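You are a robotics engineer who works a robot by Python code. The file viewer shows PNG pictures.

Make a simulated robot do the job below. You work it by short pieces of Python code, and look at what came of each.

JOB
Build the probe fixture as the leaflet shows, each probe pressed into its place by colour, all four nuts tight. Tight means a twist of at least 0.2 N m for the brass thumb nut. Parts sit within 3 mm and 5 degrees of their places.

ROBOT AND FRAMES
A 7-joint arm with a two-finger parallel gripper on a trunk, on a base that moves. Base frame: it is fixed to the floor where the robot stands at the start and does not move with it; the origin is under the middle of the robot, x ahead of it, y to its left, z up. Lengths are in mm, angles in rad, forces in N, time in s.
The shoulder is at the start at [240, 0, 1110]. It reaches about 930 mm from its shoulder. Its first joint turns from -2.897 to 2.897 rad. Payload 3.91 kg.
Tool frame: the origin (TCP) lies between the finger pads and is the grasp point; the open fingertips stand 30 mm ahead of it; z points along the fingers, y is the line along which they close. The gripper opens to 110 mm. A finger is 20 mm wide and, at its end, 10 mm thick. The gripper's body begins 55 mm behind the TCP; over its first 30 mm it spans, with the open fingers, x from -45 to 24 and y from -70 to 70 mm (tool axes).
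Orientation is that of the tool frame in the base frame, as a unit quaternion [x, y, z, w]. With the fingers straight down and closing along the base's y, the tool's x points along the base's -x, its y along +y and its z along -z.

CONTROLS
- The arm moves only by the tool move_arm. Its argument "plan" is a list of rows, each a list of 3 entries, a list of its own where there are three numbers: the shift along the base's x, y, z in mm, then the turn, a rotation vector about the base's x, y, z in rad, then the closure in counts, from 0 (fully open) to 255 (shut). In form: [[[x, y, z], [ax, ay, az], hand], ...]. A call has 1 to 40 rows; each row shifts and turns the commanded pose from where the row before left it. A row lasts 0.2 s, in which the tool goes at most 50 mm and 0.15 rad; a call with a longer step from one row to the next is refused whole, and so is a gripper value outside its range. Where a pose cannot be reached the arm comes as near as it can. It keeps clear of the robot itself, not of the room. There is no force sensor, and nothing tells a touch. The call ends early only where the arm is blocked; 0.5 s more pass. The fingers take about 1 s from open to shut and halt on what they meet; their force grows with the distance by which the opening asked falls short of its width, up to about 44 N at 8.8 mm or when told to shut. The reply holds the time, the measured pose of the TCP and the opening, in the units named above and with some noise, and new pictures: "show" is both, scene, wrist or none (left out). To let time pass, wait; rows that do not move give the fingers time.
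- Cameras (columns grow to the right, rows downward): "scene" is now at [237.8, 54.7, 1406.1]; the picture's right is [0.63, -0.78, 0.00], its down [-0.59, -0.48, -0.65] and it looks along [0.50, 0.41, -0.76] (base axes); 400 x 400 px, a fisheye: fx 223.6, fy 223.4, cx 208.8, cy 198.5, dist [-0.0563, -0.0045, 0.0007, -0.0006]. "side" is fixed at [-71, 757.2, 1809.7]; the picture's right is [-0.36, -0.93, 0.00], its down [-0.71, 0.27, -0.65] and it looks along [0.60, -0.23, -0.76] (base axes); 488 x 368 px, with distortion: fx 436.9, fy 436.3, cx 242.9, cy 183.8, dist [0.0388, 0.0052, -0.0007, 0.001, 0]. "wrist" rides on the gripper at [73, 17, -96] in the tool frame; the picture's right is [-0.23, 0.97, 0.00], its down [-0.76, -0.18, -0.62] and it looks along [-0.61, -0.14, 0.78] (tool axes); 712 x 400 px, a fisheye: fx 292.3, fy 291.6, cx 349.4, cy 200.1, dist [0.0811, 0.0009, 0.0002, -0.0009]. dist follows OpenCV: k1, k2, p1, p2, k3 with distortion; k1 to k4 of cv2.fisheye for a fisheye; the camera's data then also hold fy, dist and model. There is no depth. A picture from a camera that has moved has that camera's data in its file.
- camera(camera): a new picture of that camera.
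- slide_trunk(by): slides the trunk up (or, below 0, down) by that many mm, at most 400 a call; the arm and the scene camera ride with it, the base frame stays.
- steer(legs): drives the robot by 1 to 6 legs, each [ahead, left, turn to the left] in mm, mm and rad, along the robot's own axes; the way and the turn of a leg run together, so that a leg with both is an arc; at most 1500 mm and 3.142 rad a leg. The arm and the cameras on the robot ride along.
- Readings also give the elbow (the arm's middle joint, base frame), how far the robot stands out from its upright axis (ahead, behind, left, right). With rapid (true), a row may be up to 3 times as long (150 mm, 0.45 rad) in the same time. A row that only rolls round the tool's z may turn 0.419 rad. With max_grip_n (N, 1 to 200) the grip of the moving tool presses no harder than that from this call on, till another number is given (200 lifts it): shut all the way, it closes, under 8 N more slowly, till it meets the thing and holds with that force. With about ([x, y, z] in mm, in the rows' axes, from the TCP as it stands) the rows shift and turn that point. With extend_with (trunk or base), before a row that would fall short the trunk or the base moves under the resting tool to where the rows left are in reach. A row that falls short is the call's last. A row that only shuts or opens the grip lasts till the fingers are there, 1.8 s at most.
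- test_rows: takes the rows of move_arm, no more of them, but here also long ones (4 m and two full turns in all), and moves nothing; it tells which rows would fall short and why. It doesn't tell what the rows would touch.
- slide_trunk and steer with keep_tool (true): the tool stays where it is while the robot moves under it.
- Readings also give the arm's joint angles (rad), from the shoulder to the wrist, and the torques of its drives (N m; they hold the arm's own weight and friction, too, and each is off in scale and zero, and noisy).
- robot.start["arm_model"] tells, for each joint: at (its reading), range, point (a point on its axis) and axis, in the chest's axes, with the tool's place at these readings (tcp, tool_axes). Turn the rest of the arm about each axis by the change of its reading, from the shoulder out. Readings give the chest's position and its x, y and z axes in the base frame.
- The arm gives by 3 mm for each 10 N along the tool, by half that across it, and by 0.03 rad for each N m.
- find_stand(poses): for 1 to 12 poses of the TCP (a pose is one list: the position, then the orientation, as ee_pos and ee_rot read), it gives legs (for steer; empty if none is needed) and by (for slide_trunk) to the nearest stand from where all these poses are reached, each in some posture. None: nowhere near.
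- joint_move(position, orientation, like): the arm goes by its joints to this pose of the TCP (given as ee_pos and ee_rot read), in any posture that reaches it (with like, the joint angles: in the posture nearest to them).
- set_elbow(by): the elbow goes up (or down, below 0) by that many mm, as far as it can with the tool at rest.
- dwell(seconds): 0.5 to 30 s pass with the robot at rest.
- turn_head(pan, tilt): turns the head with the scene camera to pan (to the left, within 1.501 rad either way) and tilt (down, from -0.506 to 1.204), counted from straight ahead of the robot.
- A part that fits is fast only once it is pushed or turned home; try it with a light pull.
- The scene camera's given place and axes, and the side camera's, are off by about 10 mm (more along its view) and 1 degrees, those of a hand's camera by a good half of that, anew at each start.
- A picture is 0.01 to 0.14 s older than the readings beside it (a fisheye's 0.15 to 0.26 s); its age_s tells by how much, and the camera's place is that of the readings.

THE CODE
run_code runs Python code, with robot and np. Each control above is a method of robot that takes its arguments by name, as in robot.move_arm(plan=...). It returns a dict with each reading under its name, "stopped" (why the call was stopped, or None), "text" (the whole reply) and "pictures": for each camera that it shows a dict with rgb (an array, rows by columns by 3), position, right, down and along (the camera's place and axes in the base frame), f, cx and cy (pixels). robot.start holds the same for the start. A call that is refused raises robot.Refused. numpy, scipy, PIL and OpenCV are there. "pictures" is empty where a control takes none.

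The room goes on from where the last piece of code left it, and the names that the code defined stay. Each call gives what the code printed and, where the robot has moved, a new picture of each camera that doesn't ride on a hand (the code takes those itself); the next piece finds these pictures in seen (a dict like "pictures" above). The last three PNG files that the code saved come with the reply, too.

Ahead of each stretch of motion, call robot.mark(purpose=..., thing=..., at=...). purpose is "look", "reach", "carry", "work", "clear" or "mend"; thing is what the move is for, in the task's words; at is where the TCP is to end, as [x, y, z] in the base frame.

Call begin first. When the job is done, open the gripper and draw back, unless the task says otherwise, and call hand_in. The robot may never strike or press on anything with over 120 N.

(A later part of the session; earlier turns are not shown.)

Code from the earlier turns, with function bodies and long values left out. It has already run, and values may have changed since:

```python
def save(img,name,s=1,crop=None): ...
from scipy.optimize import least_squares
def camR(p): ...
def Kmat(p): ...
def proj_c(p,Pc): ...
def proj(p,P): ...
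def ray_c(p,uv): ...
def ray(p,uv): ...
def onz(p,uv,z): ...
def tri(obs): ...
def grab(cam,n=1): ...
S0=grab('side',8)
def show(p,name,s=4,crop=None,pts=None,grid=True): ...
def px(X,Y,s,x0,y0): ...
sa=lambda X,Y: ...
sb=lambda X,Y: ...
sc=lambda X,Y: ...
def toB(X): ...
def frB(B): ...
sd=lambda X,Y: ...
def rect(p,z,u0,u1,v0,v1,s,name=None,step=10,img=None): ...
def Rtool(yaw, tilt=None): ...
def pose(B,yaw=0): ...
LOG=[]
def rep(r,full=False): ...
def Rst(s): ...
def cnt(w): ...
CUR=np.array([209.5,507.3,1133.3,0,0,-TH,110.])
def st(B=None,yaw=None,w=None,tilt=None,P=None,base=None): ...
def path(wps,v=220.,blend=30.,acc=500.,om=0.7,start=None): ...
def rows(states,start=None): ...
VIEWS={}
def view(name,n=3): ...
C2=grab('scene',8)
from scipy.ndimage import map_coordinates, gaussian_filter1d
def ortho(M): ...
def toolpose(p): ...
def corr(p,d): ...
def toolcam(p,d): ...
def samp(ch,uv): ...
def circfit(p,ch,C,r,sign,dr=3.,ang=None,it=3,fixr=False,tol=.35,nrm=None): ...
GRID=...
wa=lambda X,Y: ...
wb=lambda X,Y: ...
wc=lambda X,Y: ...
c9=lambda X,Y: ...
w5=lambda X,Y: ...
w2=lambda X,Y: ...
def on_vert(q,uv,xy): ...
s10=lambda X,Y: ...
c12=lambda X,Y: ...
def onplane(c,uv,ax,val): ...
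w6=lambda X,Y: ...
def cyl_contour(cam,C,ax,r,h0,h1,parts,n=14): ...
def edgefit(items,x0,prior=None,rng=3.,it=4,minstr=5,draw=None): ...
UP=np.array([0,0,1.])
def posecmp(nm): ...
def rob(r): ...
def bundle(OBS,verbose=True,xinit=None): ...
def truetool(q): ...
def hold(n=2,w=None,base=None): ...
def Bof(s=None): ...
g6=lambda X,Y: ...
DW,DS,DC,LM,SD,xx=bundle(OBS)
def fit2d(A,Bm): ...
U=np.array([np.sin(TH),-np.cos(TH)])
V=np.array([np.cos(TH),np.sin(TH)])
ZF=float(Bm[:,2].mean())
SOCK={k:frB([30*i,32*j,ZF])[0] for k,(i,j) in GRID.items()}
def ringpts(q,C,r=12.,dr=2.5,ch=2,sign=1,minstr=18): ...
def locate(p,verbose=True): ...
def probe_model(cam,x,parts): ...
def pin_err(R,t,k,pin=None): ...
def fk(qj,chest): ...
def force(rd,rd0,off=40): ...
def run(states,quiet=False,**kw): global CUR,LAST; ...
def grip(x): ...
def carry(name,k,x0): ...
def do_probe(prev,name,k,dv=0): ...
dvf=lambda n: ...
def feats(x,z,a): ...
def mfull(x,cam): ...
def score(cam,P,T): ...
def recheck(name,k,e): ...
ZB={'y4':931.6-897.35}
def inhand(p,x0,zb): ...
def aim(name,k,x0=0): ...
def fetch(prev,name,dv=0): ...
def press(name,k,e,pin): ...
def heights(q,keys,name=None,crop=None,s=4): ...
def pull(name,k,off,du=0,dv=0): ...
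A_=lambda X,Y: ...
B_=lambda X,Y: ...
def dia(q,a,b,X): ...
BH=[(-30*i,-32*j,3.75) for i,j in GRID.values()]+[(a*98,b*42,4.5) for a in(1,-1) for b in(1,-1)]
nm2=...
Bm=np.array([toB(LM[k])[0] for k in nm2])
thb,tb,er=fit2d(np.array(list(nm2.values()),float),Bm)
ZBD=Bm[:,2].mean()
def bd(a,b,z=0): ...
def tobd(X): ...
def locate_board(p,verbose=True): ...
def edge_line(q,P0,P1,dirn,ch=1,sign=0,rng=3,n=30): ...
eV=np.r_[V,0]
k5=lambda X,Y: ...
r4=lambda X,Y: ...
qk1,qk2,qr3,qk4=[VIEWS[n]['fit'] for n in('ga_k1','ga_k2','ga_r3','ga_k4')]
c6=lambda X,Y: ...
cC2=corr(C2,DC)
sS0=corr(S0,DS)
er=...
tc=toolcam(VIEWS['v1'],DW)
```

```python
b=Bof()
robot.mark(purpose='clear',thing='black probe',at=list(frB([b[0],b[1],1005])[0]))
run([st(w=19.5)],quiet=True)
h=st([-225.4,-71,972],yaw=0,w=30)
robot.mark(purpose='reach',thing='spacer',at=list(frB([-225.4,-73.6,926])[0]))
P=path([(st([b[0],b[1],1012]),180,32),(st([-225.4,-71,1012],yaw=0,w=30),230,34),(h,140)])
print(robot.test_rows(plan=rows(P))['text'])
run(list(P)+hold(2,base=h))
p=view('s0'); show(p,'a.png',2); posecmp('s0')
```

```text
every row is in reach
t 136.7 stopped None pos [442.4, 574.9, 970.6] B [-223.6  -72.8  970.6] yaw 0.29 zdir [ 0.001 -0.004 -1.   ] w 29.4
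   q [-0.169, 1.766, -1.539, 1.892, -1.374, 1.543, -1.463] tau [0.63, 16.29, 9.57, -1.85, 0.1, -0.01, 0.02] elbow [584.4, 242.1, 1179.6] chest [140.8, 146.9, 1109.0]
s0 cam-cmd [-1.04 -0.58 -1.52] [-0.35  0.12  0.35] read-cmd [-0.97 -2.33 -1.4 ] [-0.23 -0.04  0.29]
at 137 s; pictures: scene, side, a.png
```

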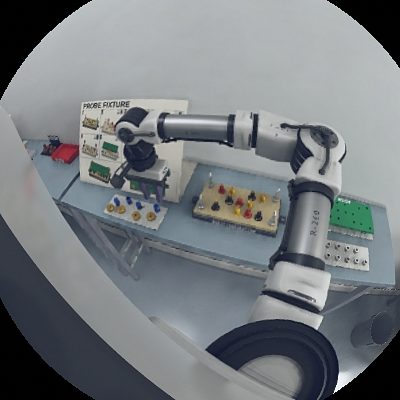

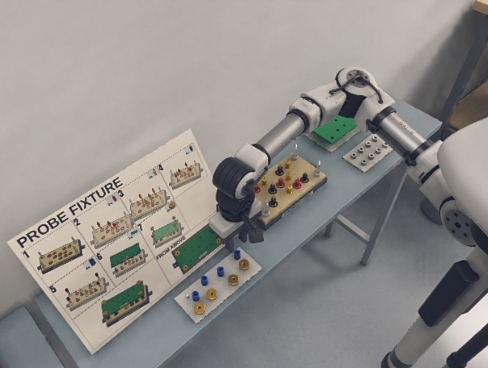

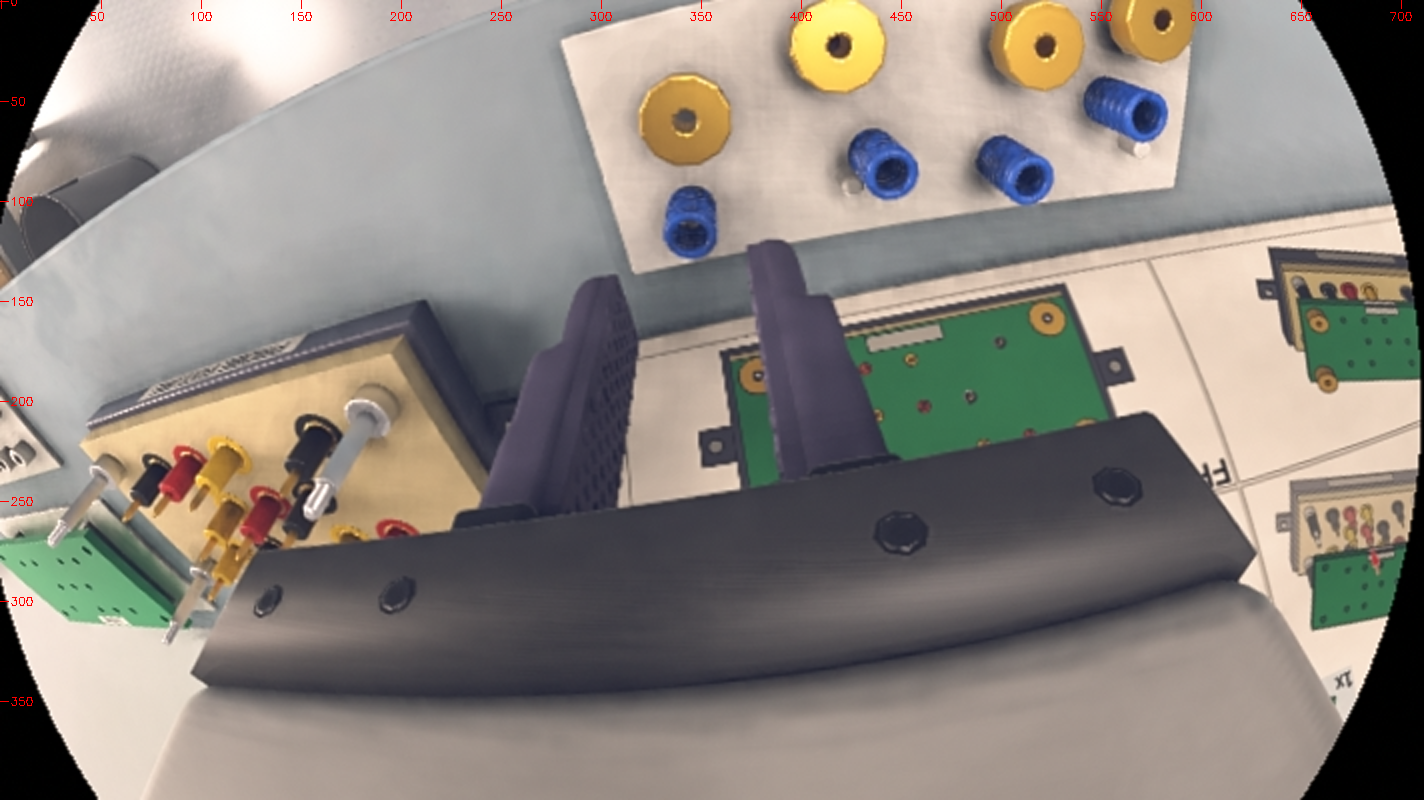

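```python
p=VIEWS['s0']; q=corr(p,DW)
show(p,'a.png',7,(270,0,470,145)); show(p,'b.png',8,(470,0,620,115)); show(p,'c.png',6,(20,140,260,325))
```

```text
at 137 s; pictures: a.png, b.png, c.png
```

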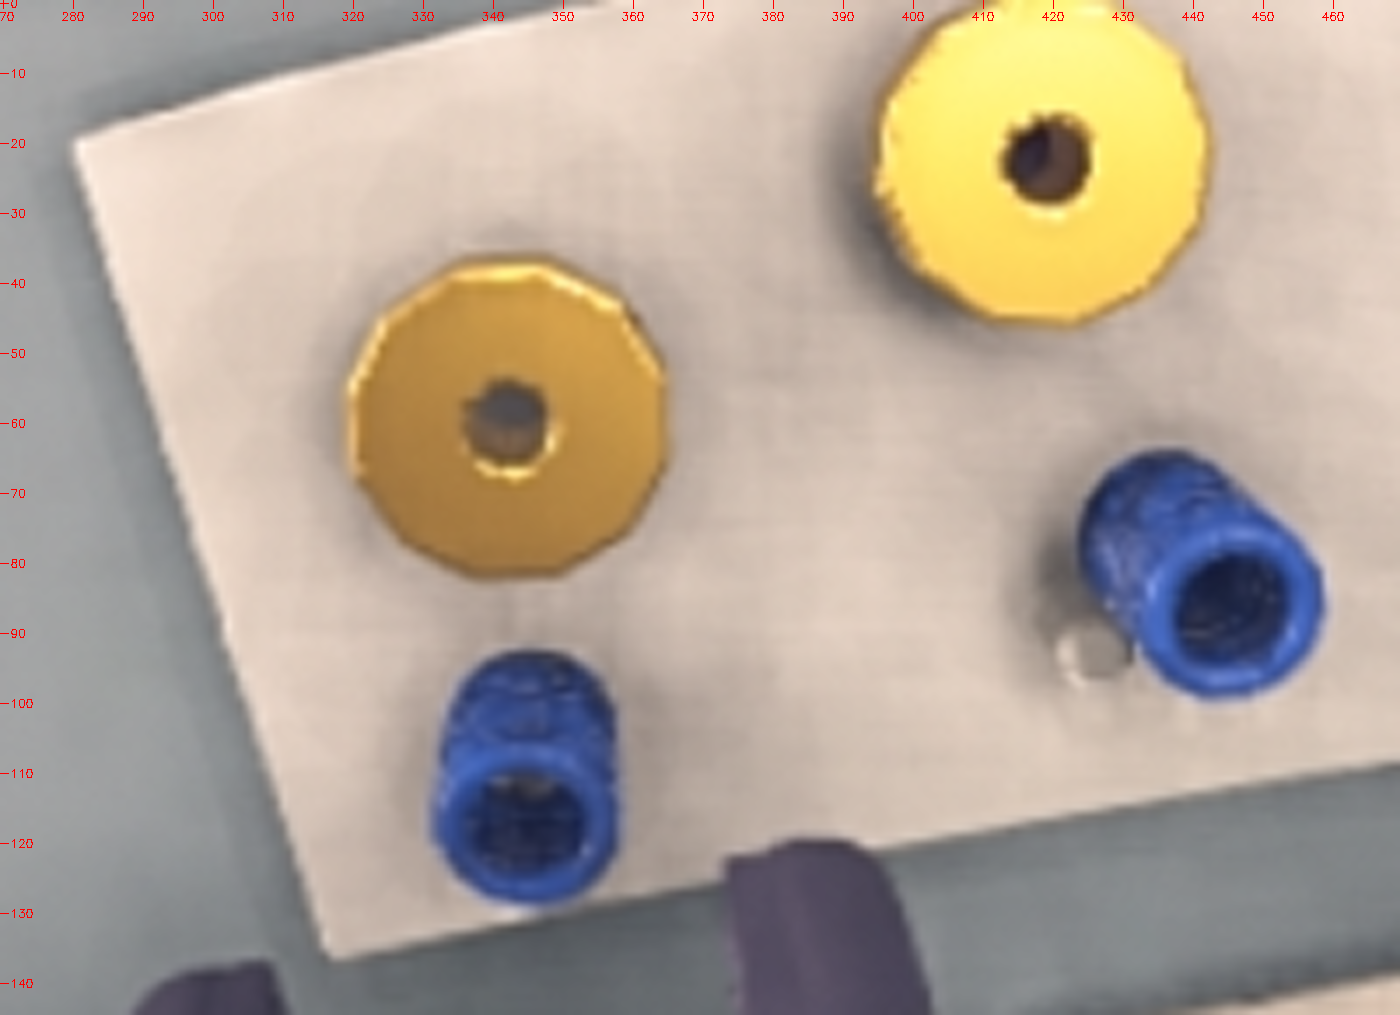

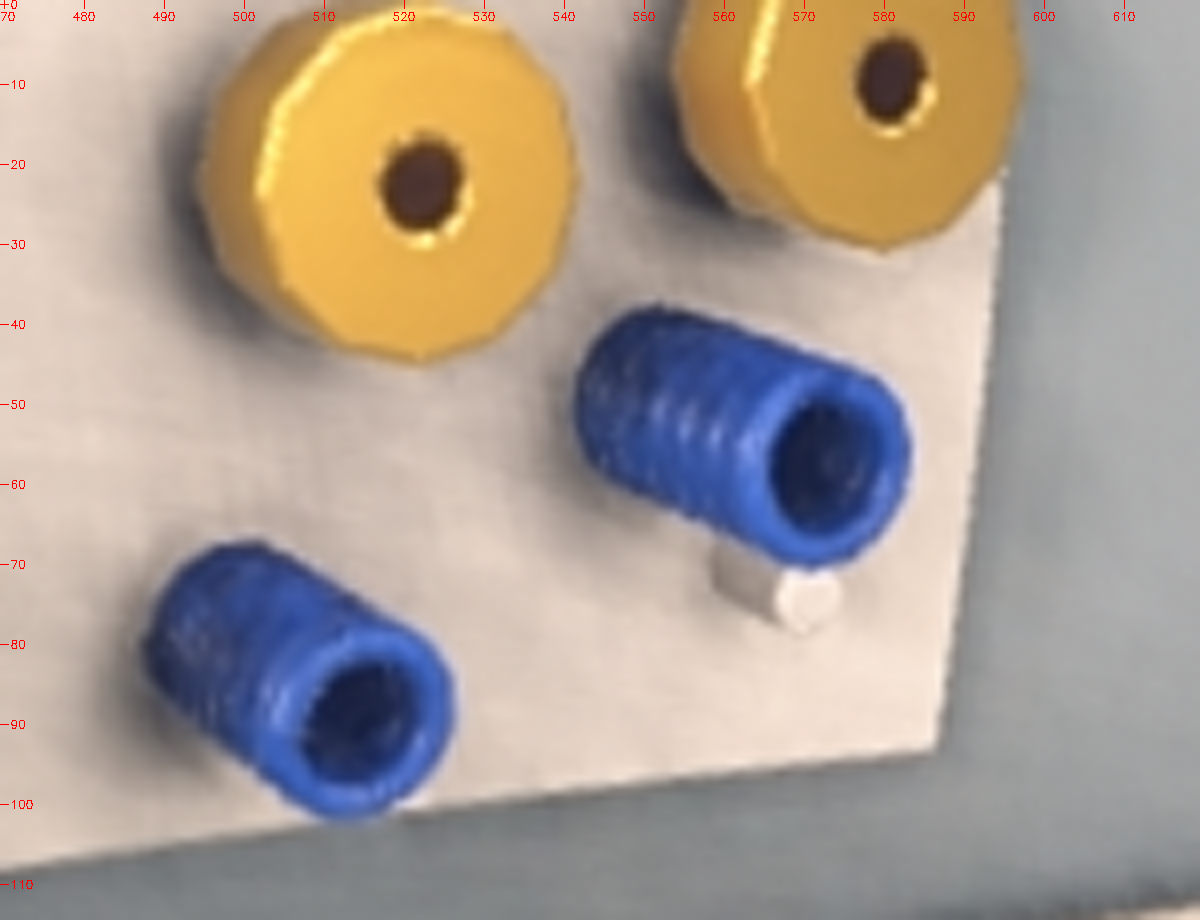

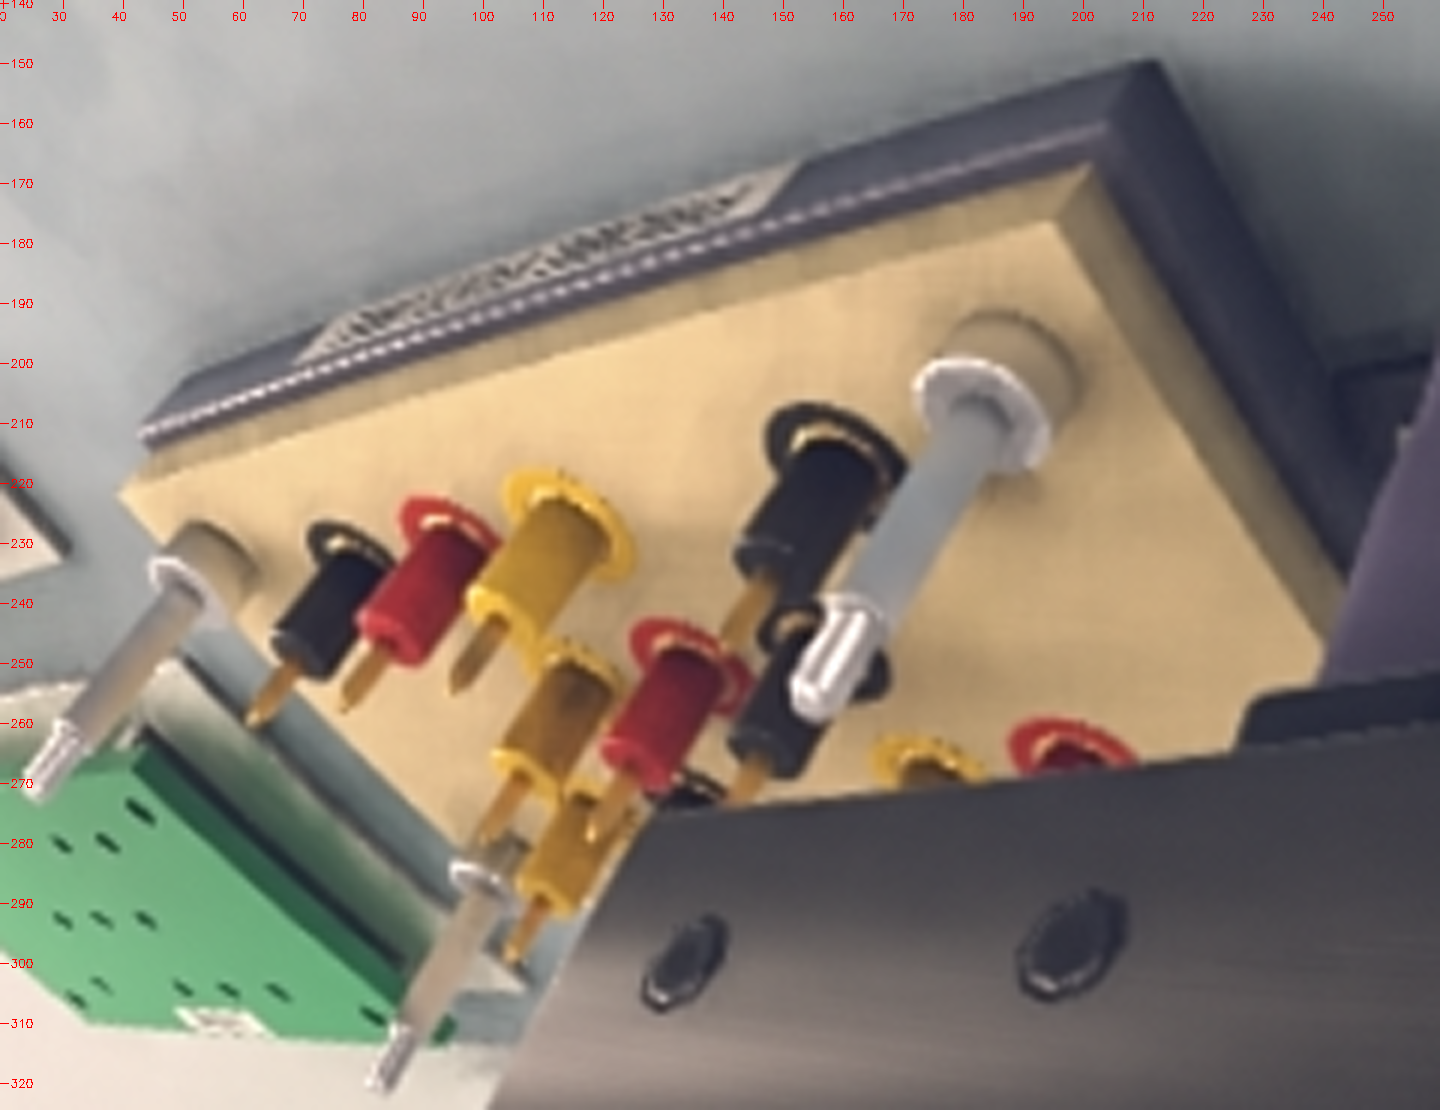

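```python
q,R,t=locate(p)
a7=lambda X,Y:px(X,Y,7,270,0); b8=lambda X,Y:px(X,Y,8,470,0); c6b=lambda X,Y:px(X,Y,6,20,140)
STUD={k:frB([a*98,b*42,ZF])[0] for k,(a,b) in dict(FL=(-1,-1),BL=(-1,1),FR=(1,-1),BR=(1,1)).items()}
print('stud tips',[ (k,(toB(on_vert(q,c6b(*uv),STUD[k]))[0]).round(1)) for k,uv in [('FL',(815,700)),('FR',(38,792)),('BR',(382,1083))]])
print('plunger tips',[ (k,(toB(on_vert(q,c6b(*uv),SOCK[k]))[0]).round(1)) for k,uv in [('K4',(250,726)),('R3',(343,713)),('Y4',(453,695)),('Y3',(482,846)),('R2',(590,840)),('Y2',(510,965))]])
ZM=883.7
print('mat corners',toB(onz(q,[a7(73,142),a7(330,961),b8(937,748)],ZM)).round(1))
SP={};pts=[]
SPO=[('side',1,.1,.9),('side',-1,.1,.9),('arc',0,-70,70),('arc',1,100,260)]
tops={'s4':a7(525,824),'s3':a7(1231,607),'s2':b8(360,720),'s1':b8(826,467)}
c0=np.array([onz(q,uv,909)[0][:2] for uv in tops.values()])
x,inf=edgefit([(q,(lambda x,i=i:cyl_contour(q,np.r_[x[2*i:2*i+2],ZM],UP,x[8],0,x[9],SPO))) for i in range(4)],np.r_[c0.ravel(),7.3,25],prior=[3]*8+[1,4])
for i,k in enumerate(tops): SP[k]=toB(np.r_[x[2*i:2*i+2],ZM])[0]; print(k,SP[k].round(1))
print('r,h',x[8:],inf['n'],inf['of'],inf['med'])
show(q,'a.png',4.4,(300,0,620,145),np.vstack(inf['uv']))
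print('bore',dia(q,a7(463,824),a7(588,824),frB([-225,-73,909])[0]))
for k,uv in {'n4':a7(508,422),'n3':a7(1048,160),'n2':b8(422,184),'n1':b8(890,80)}.items(): print(k,[toB(onz(q,uv,z))[0].round(1) for z in(898,902)])
print('pegs',[toB(onz(q,uv,z))[0].round(1) for uv in(a7(1092,653),b8(808,600)) for z in(893,896)])
print('nut dia',dia(q,a7(343,422),a7(672,422),frB([-229,-103,898])[0]),'hole',dia(q,a7(463,422),a7(552,422),frB([-229,-103,898])[0]))
heights(q,['K4','R3','Y4','K3','R2','Y3','Y2'])
```

```text
locate n 123 of 186 rings 7 tool-cmd [ 0.04 -1.57 -0.7 ] rot [-0.16  0.26  0.28] sd [0.19 0.32 0.37]
stud tips [('FL', array([-98. , -42. , 964.9])), ('FR', array([ 97.9, -41.5, 964.7])), ('BR', array([ 98.,  42., 964.]))]
plunger tips [('K4', array([ 59.9, -31.6, 944.4])), ('R3', array([ 29.9, -31.6, 944.5])), ('Y4', array([ -0.2, -31.7, 944. ])), ('Y3', array([ 29.9,   0.3, 944.2])), ('R2', array([  0.1,  -0.2, 944.8])), ('Y2', array([ 59.8,  32.4, 944.1]))]
mat corners [[-200.5 -135.   883.7]
 [-200.3  -55.   883.7]
 [-402.5  -55.1  883.7]]
s4 [-225.1  -74.2  883.7]
s3 [-284.9  -81.1  883.7]
s2 [-327.9  -73.1  883.7]
s1 [-367.1  -89.6  883.7]
r,h [ 7.828 22.971] 214 224 0.19
bore 10.256639875493212
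n4 [array([-230.8, -105.1,  898. ]), array([-231.1, -105.9,  902. ])]
n3 [array([-276.1, -117.3,  898. ]), array([-275.3, -117.8,  902. ])]
n2 [array([-336.8, -110.8,  898. ]), array([-334.5, -111.4,  902. ])]
n1 [array([-377.9, -117.1,  898. ]), array([-374.7, -117.6,  902. ])]
pegs [array([-275.7,  -74.3,  893. ]), array([-275.1,  -75.5,  896. ]), array([-377.9,  -74. ,  893. ]), array([-375.5,  -75.2,  896. ])]
nut dia 26.211119907024756 hole 7.100399119131811
K4 dz -0.30 [-0.03 -0.06] 70 84 view angle 64
R3 dz 0.42 [-0.74 -0.02] 77 84 view angle 62
Y4 dz 0.02 [-0.38 -0.01] 75 84 view angle 59
K3 dz 0.11 [0.03 0.01] 56 84 view angle 54
R2 dz 0.42 [-0.   -0.01] 75 84 view angle 61
Y3 dz -0.42 [-0.02 -0.03] 74 84 view angle 63
Y2 dz -0.40 [-0.04 -0.38] 79 84 view angle 66
at 137 s; pictures: a.png
```

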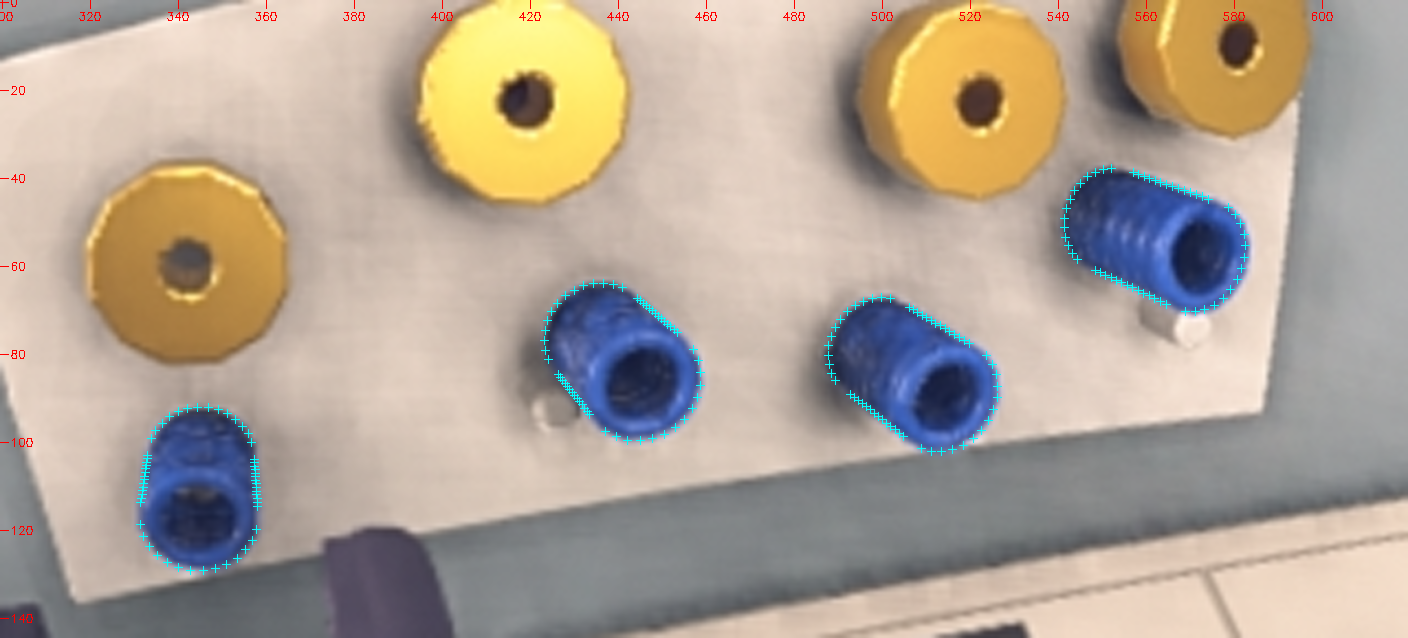

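```python
RS,HS=7.85,23.6
SPB=[('side',1,.1,.9),('side',-1,.1,.9),('arc',0,-70,70),('arc',1,110,250)]
def sp_between(name):
    p=view('ga_'+name); tq=toolcam(p,DW); zb=LOG[-1]['ee_pos'][2]-ZM
    x,inf=edgefit([(tq,lambda x:cyl_contour(tq,np.r_[x[:2],x[2]],-UP,RS,0,HS,SPB))],[0,0,zb],prior=[2,2,.7],rng=6,it=6,minstr=6)
    print('between the pads',x,inf['n'],inf['of'],inf['med']); show(tq,'a.png',6,(290,90,410,195),inf['uv'][0])
    if abs(x[0])>3.5 or abs(x[1])>3.5 or inf['n']<40: raise RuntimeError('check the picture')
    return x
def grip2(x,wpre,lo,hi,yaw_sign=-1,**kw):
    # yaw 0: tool x = -v, tool y = -u
    R=Rst(CUR).as_matrix()
    d=R[:,1]*x[1]*(abs(x[1])>.6)+R[:,0]*x[0]*(abs(x[0])>1.5)
    if np.linalg.norm(d)>0:
        s=st(P=CUR[:3]+d,w=wpre); r=run([s,st(w=0,base=s)],**kw)
    else: r=run([st(w=0)],**kw)
    if not lo<r['gripper_width']<hi: raise RuntimeError('grip')
    return r
g=st([-225.1,-72.7,929.2],w=26)
run(list(path([g],v=80))+hold(2,base=g),quiet=True)
x=sp_between('s4'); grip2(x,20,13,17); ZB['s4']=x[2]
def sp_carry(name,k,off=(-.2,2.2),zoff=.6):
    b=Bof(); T=toB(STUD[k])[0]; zh=965.3+ZB[name]+4.5+zoff
    h=st([T[0]+off[0],T[1]+off[1],zh]); hb=Bof(h)
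    robot.mark(purpose='carry',thing='spacer',at=list(frB([T[0],T[1],919.3+ZB[name]])[0]))
    P=path([(st([b[0],b[1],948]),80,5),(st([b[0],b[1],1026]),200,45),(st([hb[0],hb[1],1026]),230,14),(h,100)])
    run(list(P)+hold(2,base=h)); return view('h_'+name)
p=sp_carry('s4','BR'); q,R,t=locate(p); show(p,'b.png',2); show(p,'c.png',8,(300,60,400,190))
```

```text
between the pads [-1.954 -0.789 48.641] 45 56 0.45
t 138.9 stopped None pos [442.7, 575.2, 929.5] B [-223.8  -72.4  929.5] yaw 0.29 zdir [-0.001 -0.006 -1.   ] w 14.9
   q [-0.175, 1.717, -1.611, 1.904, -1.442, 1.491, -1.452] tau [-0.18, 16.11, 8.79, -1.79, 0.09, 0.05, -0.01] elbow [586.1, 243.3, 1159.9] chest [140.7, 146.9, 1109.0]
t 141.8 stopped None pos [668.3, 317.9, 1015.8] B [  98.5   42.6 1015.8] yaw 0.29 zdir [ 0.001 -0.004 -1.   ] w 14.9
   q [0.59, 1.714, -1.379, 1.906, -1.372, 1.705, -2.18] tau [0.29, 15.8, 9.14, -1.65, 0.02, -0.02, 0.02] elbow [553.7, -21.9, 1165.1] chest [140.8, 146.9, 1109.0]
locate n 265 of 297 rings 7 tool-cmd [ 0.22 -1.41 -2.45] rot [0.01 0.1  0.16] sd [0.28 0.41 0.33]
at 142 s; pictures: scene, side, a.png, b.png, c.png
```

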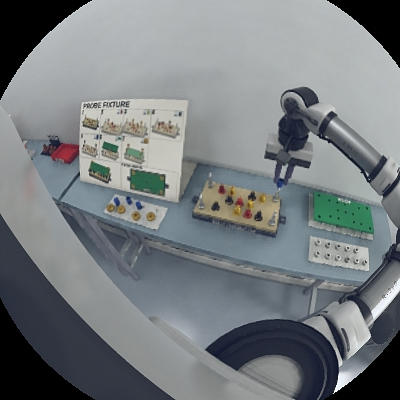

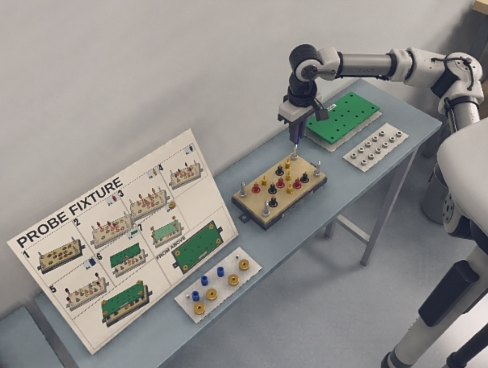

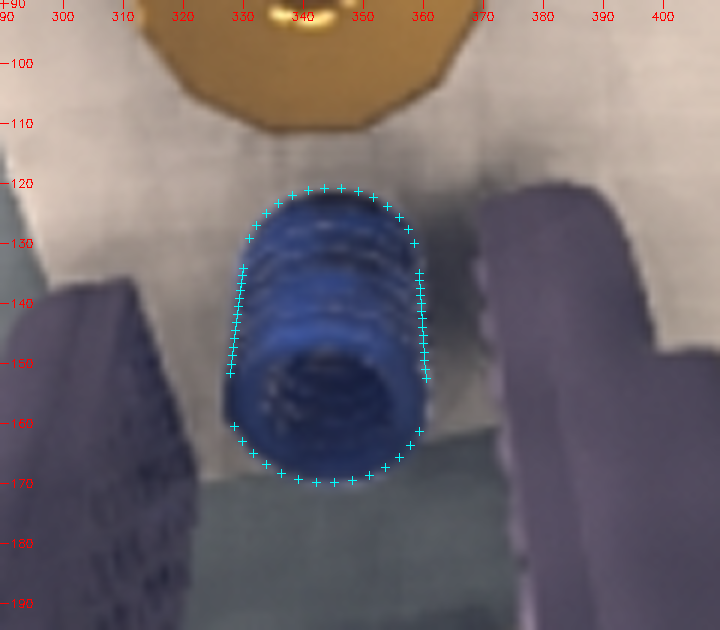

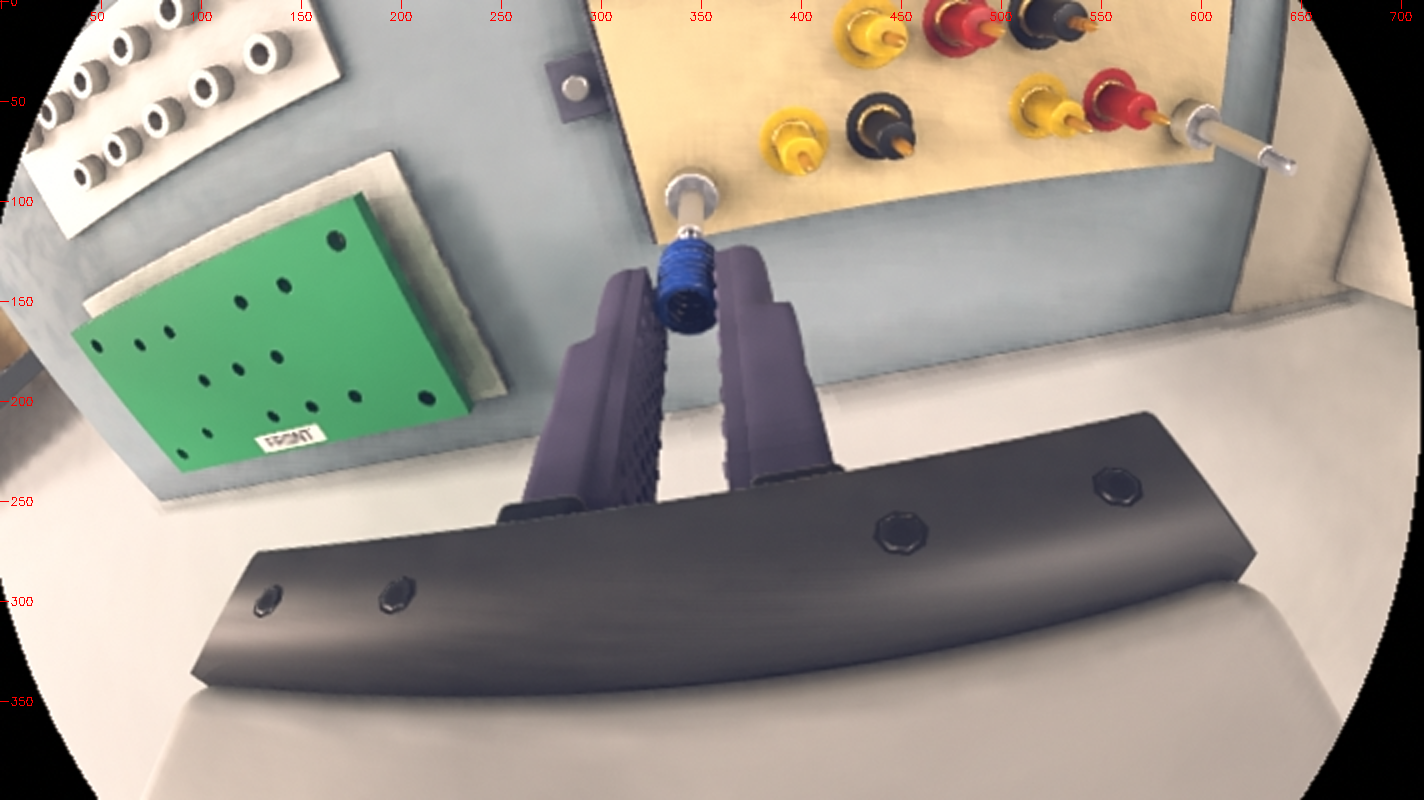

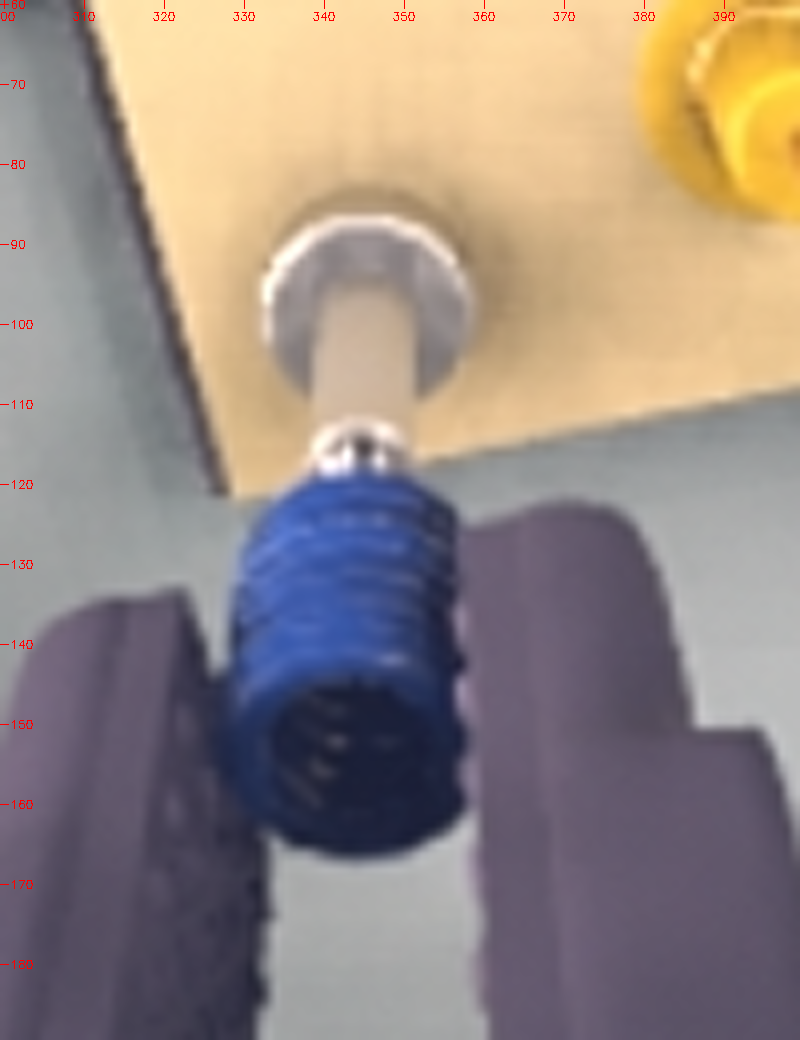

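```python
def sp_aim(name,k,x0=0.):
    p=VIEWS['h_'+name]; q,R,t=locate(p); tq=toolcam(p,DW); zb=ZB[name]
    parts=[('side',1,.15,.6),('arc',0,-50,70),('arc',1,130,235)]
    m=lambda x:cyl_contour(tq,np.r_[x[0],0.05,zb],-UP,7.65,0,x[1],parts)
    xs=np.arange(-4,4,.1); sc_=np.array([score(tq,*m([x,23.3])[:2]) for x in xs]); xb=xs[sc_.argmax()]
    x,inf=edgefit([(tq,m)],[xb,23.3],prior=[.5,.5],rng=2,minstr=5)
    bot=np.array([x[0],0.05,zb]); e=toB(t+R@bot)[0]-toB(STUD[k]+[0,0,965.3-ZF])[0]
    an=np.radians(np.arange(0,360,20)); ring=proj(q,STUD[k]+[0,0,9.2]+8.85*np.c_[np.cos(an),np.sin(an),0*an]); ring2=proj(q,STUD[k]+[0,0,43.4]+4*np.c_[np.cos(an),np.sin(an),0*an][::2])
    print('in hand',x.round(2),inf['n'],inf['of'],'err to stud tip',e.round(2)); show(tq,'c.png',8,(305,70,390,180),np.vstack([inf['uv'][0],ring,ring2]))
    return e,bot
ZB['s4']=45.2
e,bot=sp_aim('s4','BR')
```

```text
locate n 265 of 297 rings 7 tool-cmd [ 0.22 -1.41 -2.45] rot [0.01 0.1  0.16] sd [0.28 0.41 0.33]
in hand [ 1.28 22.94] 28 42 err to stud tip [-0.07 -0.57  6.1 ]
at 142 s; pictures: c.png
```

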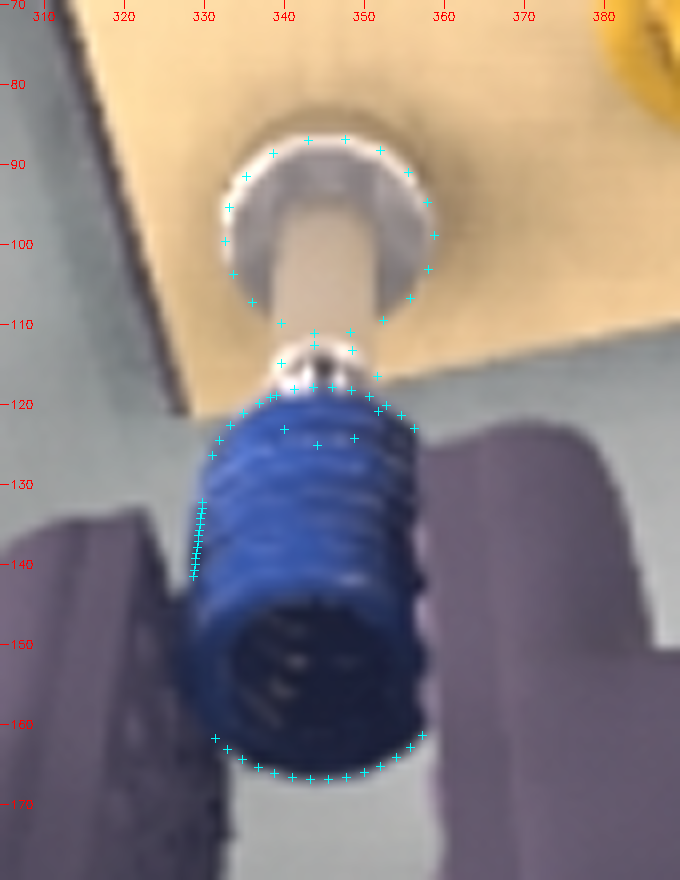

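```python
def sp_down(name,k,e,bot,check=True):
    b=Bof(); rd0=LOG[-1]; u,v=b[0]-e[0],b[1]-e[1]; ztip=b[2]-e[2]
    s=st([u,v,ztip-17]); end=st([u,v,ztip-46-2.0])
    if check:
        run(list(path([(st([u,v,ztip+1.5]),25,1.5),(s,30)]))+hold(1,base=s),quiet=True)
        p=view('m_'+name); q,R,t=locate(p); e1=toB(t+R@bot)[0]-toB(STUD[k]+[0,0,965.3-ZF])[0]; print('F',force(LOG[-1],rd0),e1.round(2))
        if e1[2]>-14.5: show(p,'c.png',8,(305,70,390,180)); raise RuntimeError('snag')
        P=path([(st([u,v,ztip-42]),60,1),(end,20)])
    else: P=path([(st([u,v,ztip+1.5]),25,1.5),(st([u,v,ztip-15]),30,1),(st([u,v,ztip-42]),60,1),(end,20)])
    run(list(P)+hold(2,base=end),quiet=True)
    p=view('p_'+name); q,R,t=locate(p); X=t+R@bot; print('seated: F',force(LOG[-1],rd0),'bottom at',toB(X)[0].round(2)); show(p,'c.png',8,(305,90,390,195))
    return X
X=sp_down('s4','BR',e,bot)
```

```text
locate n 259 of 290 rings 7 tool-cmd [ 0.2  -1.97  2.41] rot [-0.08 -0.04  0.1 ] sd [0.25 0.38 0.3 ]
F [-0.07  0.87  6.48  0.02] [  0.09  -0.48 -12.15]
Traceback (most recent call last):
  File "code61", line 14, in <module>
    X=sp_down('s4','BR',e,bot)
  File "code61", line 8, in sp_down
    if e1[2]>-14.5: show(p,'c.png',8,(305,70,390,180)); raise RuntimeError('snag')
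                                                        ^^^^^^^^^^^^^^^^^^^^^^^^^^
RuntimeError: snag
at 143 s; pictures: scene, side, c.png
```

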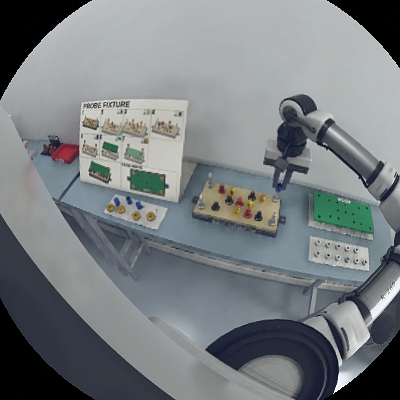

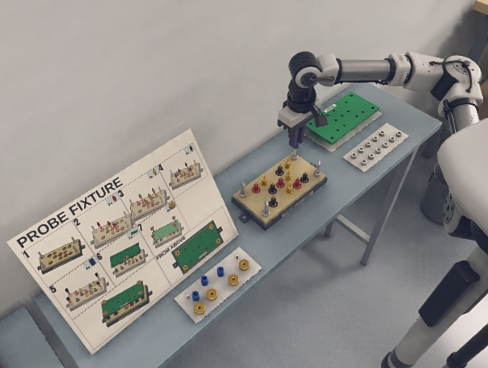

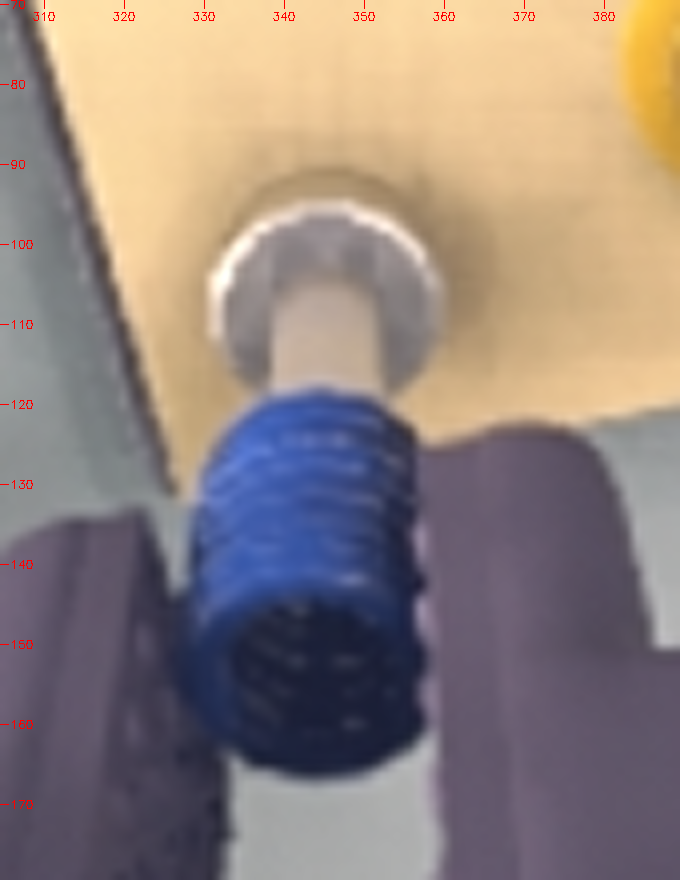

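```python
b=Bof(); rd0=VIEWS['h_s4']['rd']
s1=st([b[0],b[1]+.35,b[2]+4.2]); s2=st([b[0]-.05,b[1]+.8,b[2]+4.2]); s3=st([b[0]-.05,b[1]+.8,b[2]-.5])
run([s1,s2]+list(path([s3],v=15,start=s2))+hold(2,base=s3),quiet=True)
p=view('m2_s4'); q,R,t=locate(p); e1=toB(t+R@bot)[0]-toB(STUD['BR']+[0,0,965.3-ZF])[0]; print('F',force(LOG[-1],rd0),e1.round(2)); show(p,'c.png',8,(305,70,390,180))
```

```text
locate n 254 of 281 rings 7 tool-cmd [ 0.05 -1.54 -1.35] rot [-0.12  0.1   0.09] sd [0.24 0.37 0.3 ]
F [-0.01  0.53 -1.3   0.04] [ -0.12   0.64 -16.4 ]
at 144 s; pictures: scene, side, c.png
```

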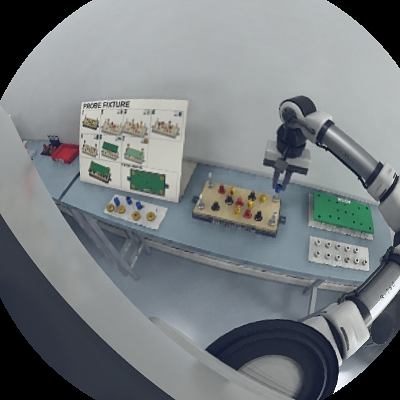

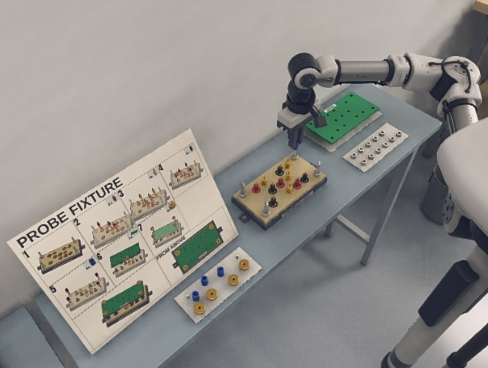

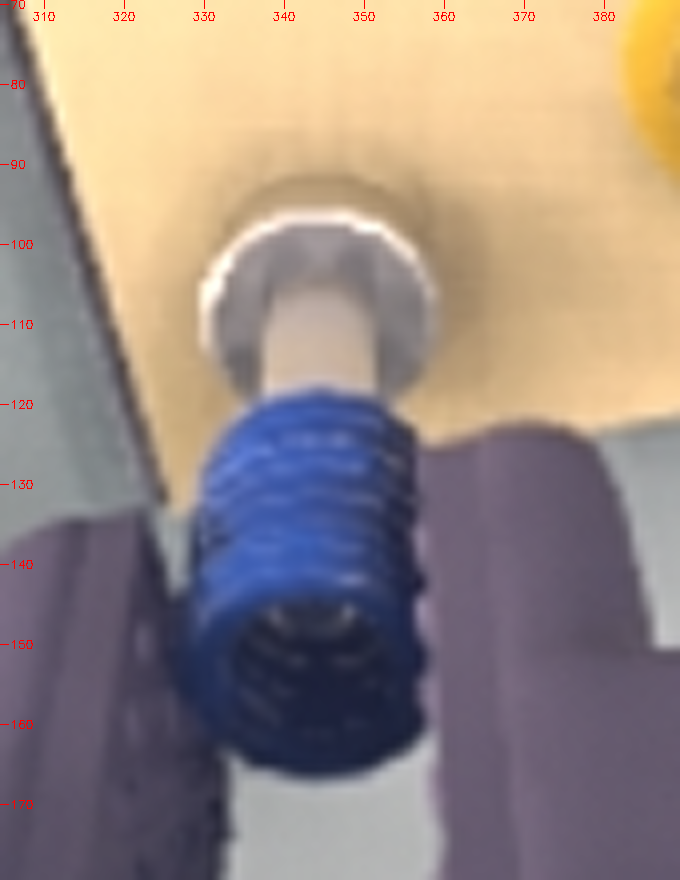

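```python
b=Bof(); ztip=b[2]-e1[2]; end=st([b[0]+.1,b[1]-.1,ztip-46-2.5])
run(list(path([(st([b[0]+.1,b[1]-.1,ztip-42]),60,1),(end,20)]))+hold(2,base=end),quiet=True)
p=view('p_s4'); q,R,t=locate(p); X=t+R@bot; print('seated: F',force(LOG[-1],rd0),'bottom at',toB(X)[0].round(2)); show(p,'c.png',8,(305,90,390,195))
```

```text
locate n 252 of 274 rings 7 tool-cmd [ 0.52 -1.81  1.18] rot [-0.12  0.01  0.1 ] sd [0.16 0.28 0.25]
seated: F [0.1  1.06 4.49 0.02] bottom at [ 98.47  42.33 919.32]
at 146 s; pictures: scene, side, c.png
```

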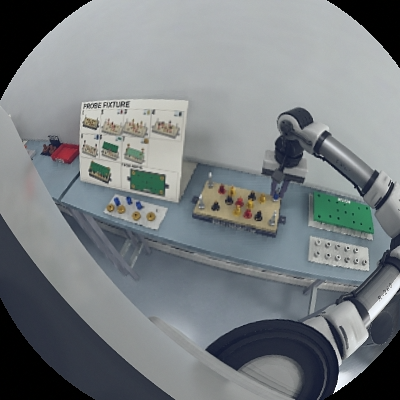

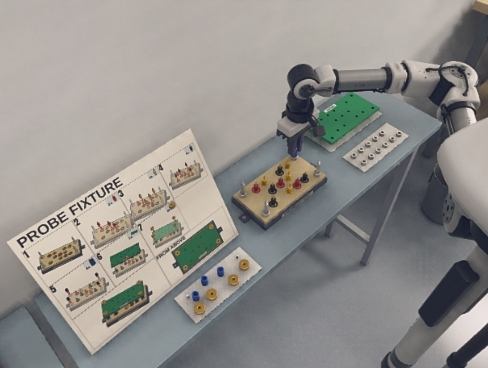

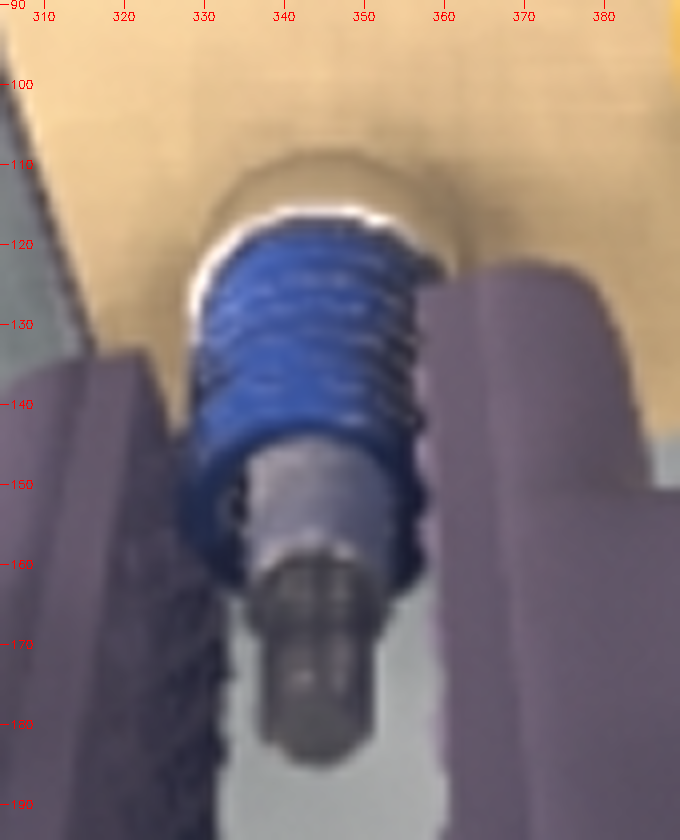

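```python
SP['s3']=np.array([-284.3,-81.0,ZM]); SP['s2']=np.array([-326.8,-73.0,ZM]); SP['s1']=np.array([-365.5,-89.4,ZM])
def sp_fetch(name,off=(0,1.6),zg=929.4):
    b=Bof(); T=SP[name]
    robot.mark(purpose='clear',thing='spacer',at=list(frB([b[0],b[1],1012])[0]))
    run([st(w=26)],quiet=True)
    g=st([T[0]+off[0],T[1]+off[1],zg],w=28); gb=Bof(g)
    robot.mark(purpose='reach',thing='spacer',at=list(g[:3]))
    P=path([(st([b[0],b[1],1016]),160,16),(st([gb[0],gb[1],1012],base=g),230,45),(st([gb[0],gb[1],950],base=g),170,5),(g,70)])
    run(list(P)+hold(2,base=g),quiet=True); z0=LOG[-1]['ee_pos'][2]
    p=view('ga_'+name); tq=toolcam(p,DW); zb=z0-ZM-.6
    m=lambda x:cyl_contour(tq,np.r_[x[:2],zb],-UP,7.65,0,23.1,SPB)
    G=[(a,c) for a in np.arange(-5,5.1,.5) for c in np.arange(-5,5.1,.5)]; x0=G[int(np.argmax([score(tq,*m(np.array(a))[:2]) for a in G]))]
    x,inf=edgefit([(tq,m)],x0,prior=[2,2],rng=2.5,minstr=6)
    print('between the pads',x,inf['n'],inf['of'],inf['med']); show(tq,'a.png',6,(290,90,410,195),inf['uv'][0])
    if abs(x[0])>4 or abs(x[1])>4.5 or inf['n']<36: raise RuntimeError('check the picture')
    grip2(x,21,13,17); ZB[name]=(z0+LOG[-1]['ee_pos'][2])/2-ZM-.6
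    return x[0]*(abs(x[0])<=1.5)
x0=sp_fetch('s3'); p=sp_carry('s3','FR',off=(-.2,2.0+x0),zoff=1.5); e,bot=sp_aim('s3','FR')
```

```text
between the pads [-4.515 -0.169] 20 56 0.62
Traceback (most recent call last):
  File "code64", line 19, in <module>
    x0=sp_fetch('s3'); p=sp_carry('s3','FR',off=(-.2,2.0+x0),zoff=1.5); e,bot=sp_aim('s3','FR')
  File "code64", line 16, in sp_fetch
    if abs(x[0])>4 or abs(x[1])>4.5 or inf['n']<36: raise RuntimeError('check the picture')
                                                    ^^^^^^^^^^^^^^^^^^^^^^^^^^^^^^^^^^^^^^^
RuntimeError: check the picture
at 150 s; pictures: scene, side, a.png
```

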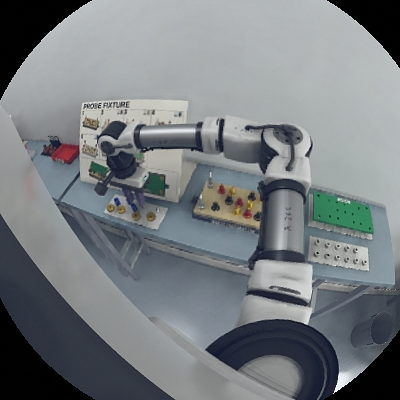

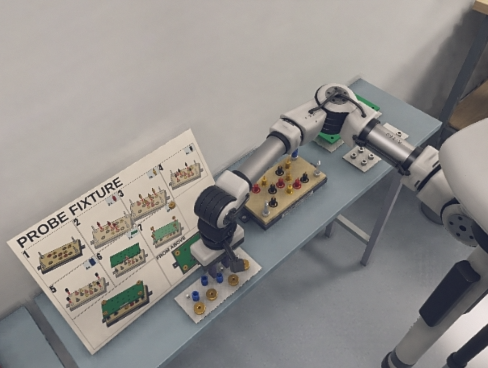

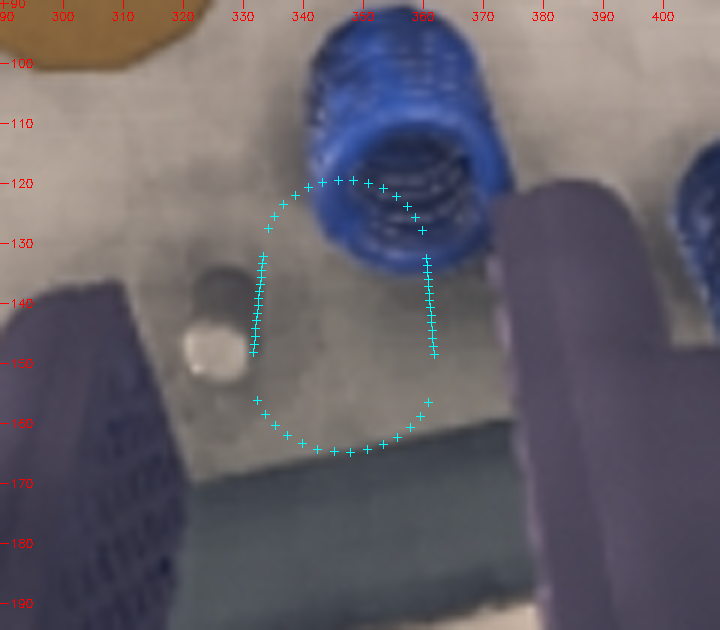

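```python
print(LOG[-1]['text']); print('cmd',Bof(),'read',toB(LOG[-1]['ee_pos']))
p=VIEWS['ga_s3']; posecmp('ga_s3'); show(p,'a.png',2)
show(seen['side'],'b.png',8,(160,220,280,330))
```

```text
clock: 150.4
ee_pos: [412.1, 629.1, 940.6]
ee_rot: [-0.188, 0.982, 0.01, 0.001]
gripper_width: 27.4
joint angles: [-0.335, 1.723, -1.606, 1.772, -1.435, 1.489, -1.417]
joint torques: [-0.45, 8.3, -0.09, 0.85, 0.5, 0.26, -0.05]
elbow: [565.2, 299.0, 1161.0]
joints allow a turn about the tool's z of: [4.538, -1.571]
trunk travel left (down, up): [-625.0, 57.0]
robot x, y, heading: [-1.9, 146.9, -0.003]
stands out: [634.0, 340.0, 541.0, 340.0]
chest position: [139.4, 146.2, 1109.6]
chest axes: [[1.0, 0.0, 0.001], [0.0, 1.0, 0.0013], [-0.001, -0.0013, 1.0]]
head pan, tilt: [0.679, 0.866]
cmd [-284.3  -79.4  929.4] read [[-285.139  -80.968  940.6  ]]
ga_s3 cam-cmd [-2.56  0.24 11.68] [ 1.12  0.12 -0.06] read-cmd [-1.77  0.2  11.2 ] [1.15 0.1  0.07]
at 150 s; pictures: a.png, b.png
```

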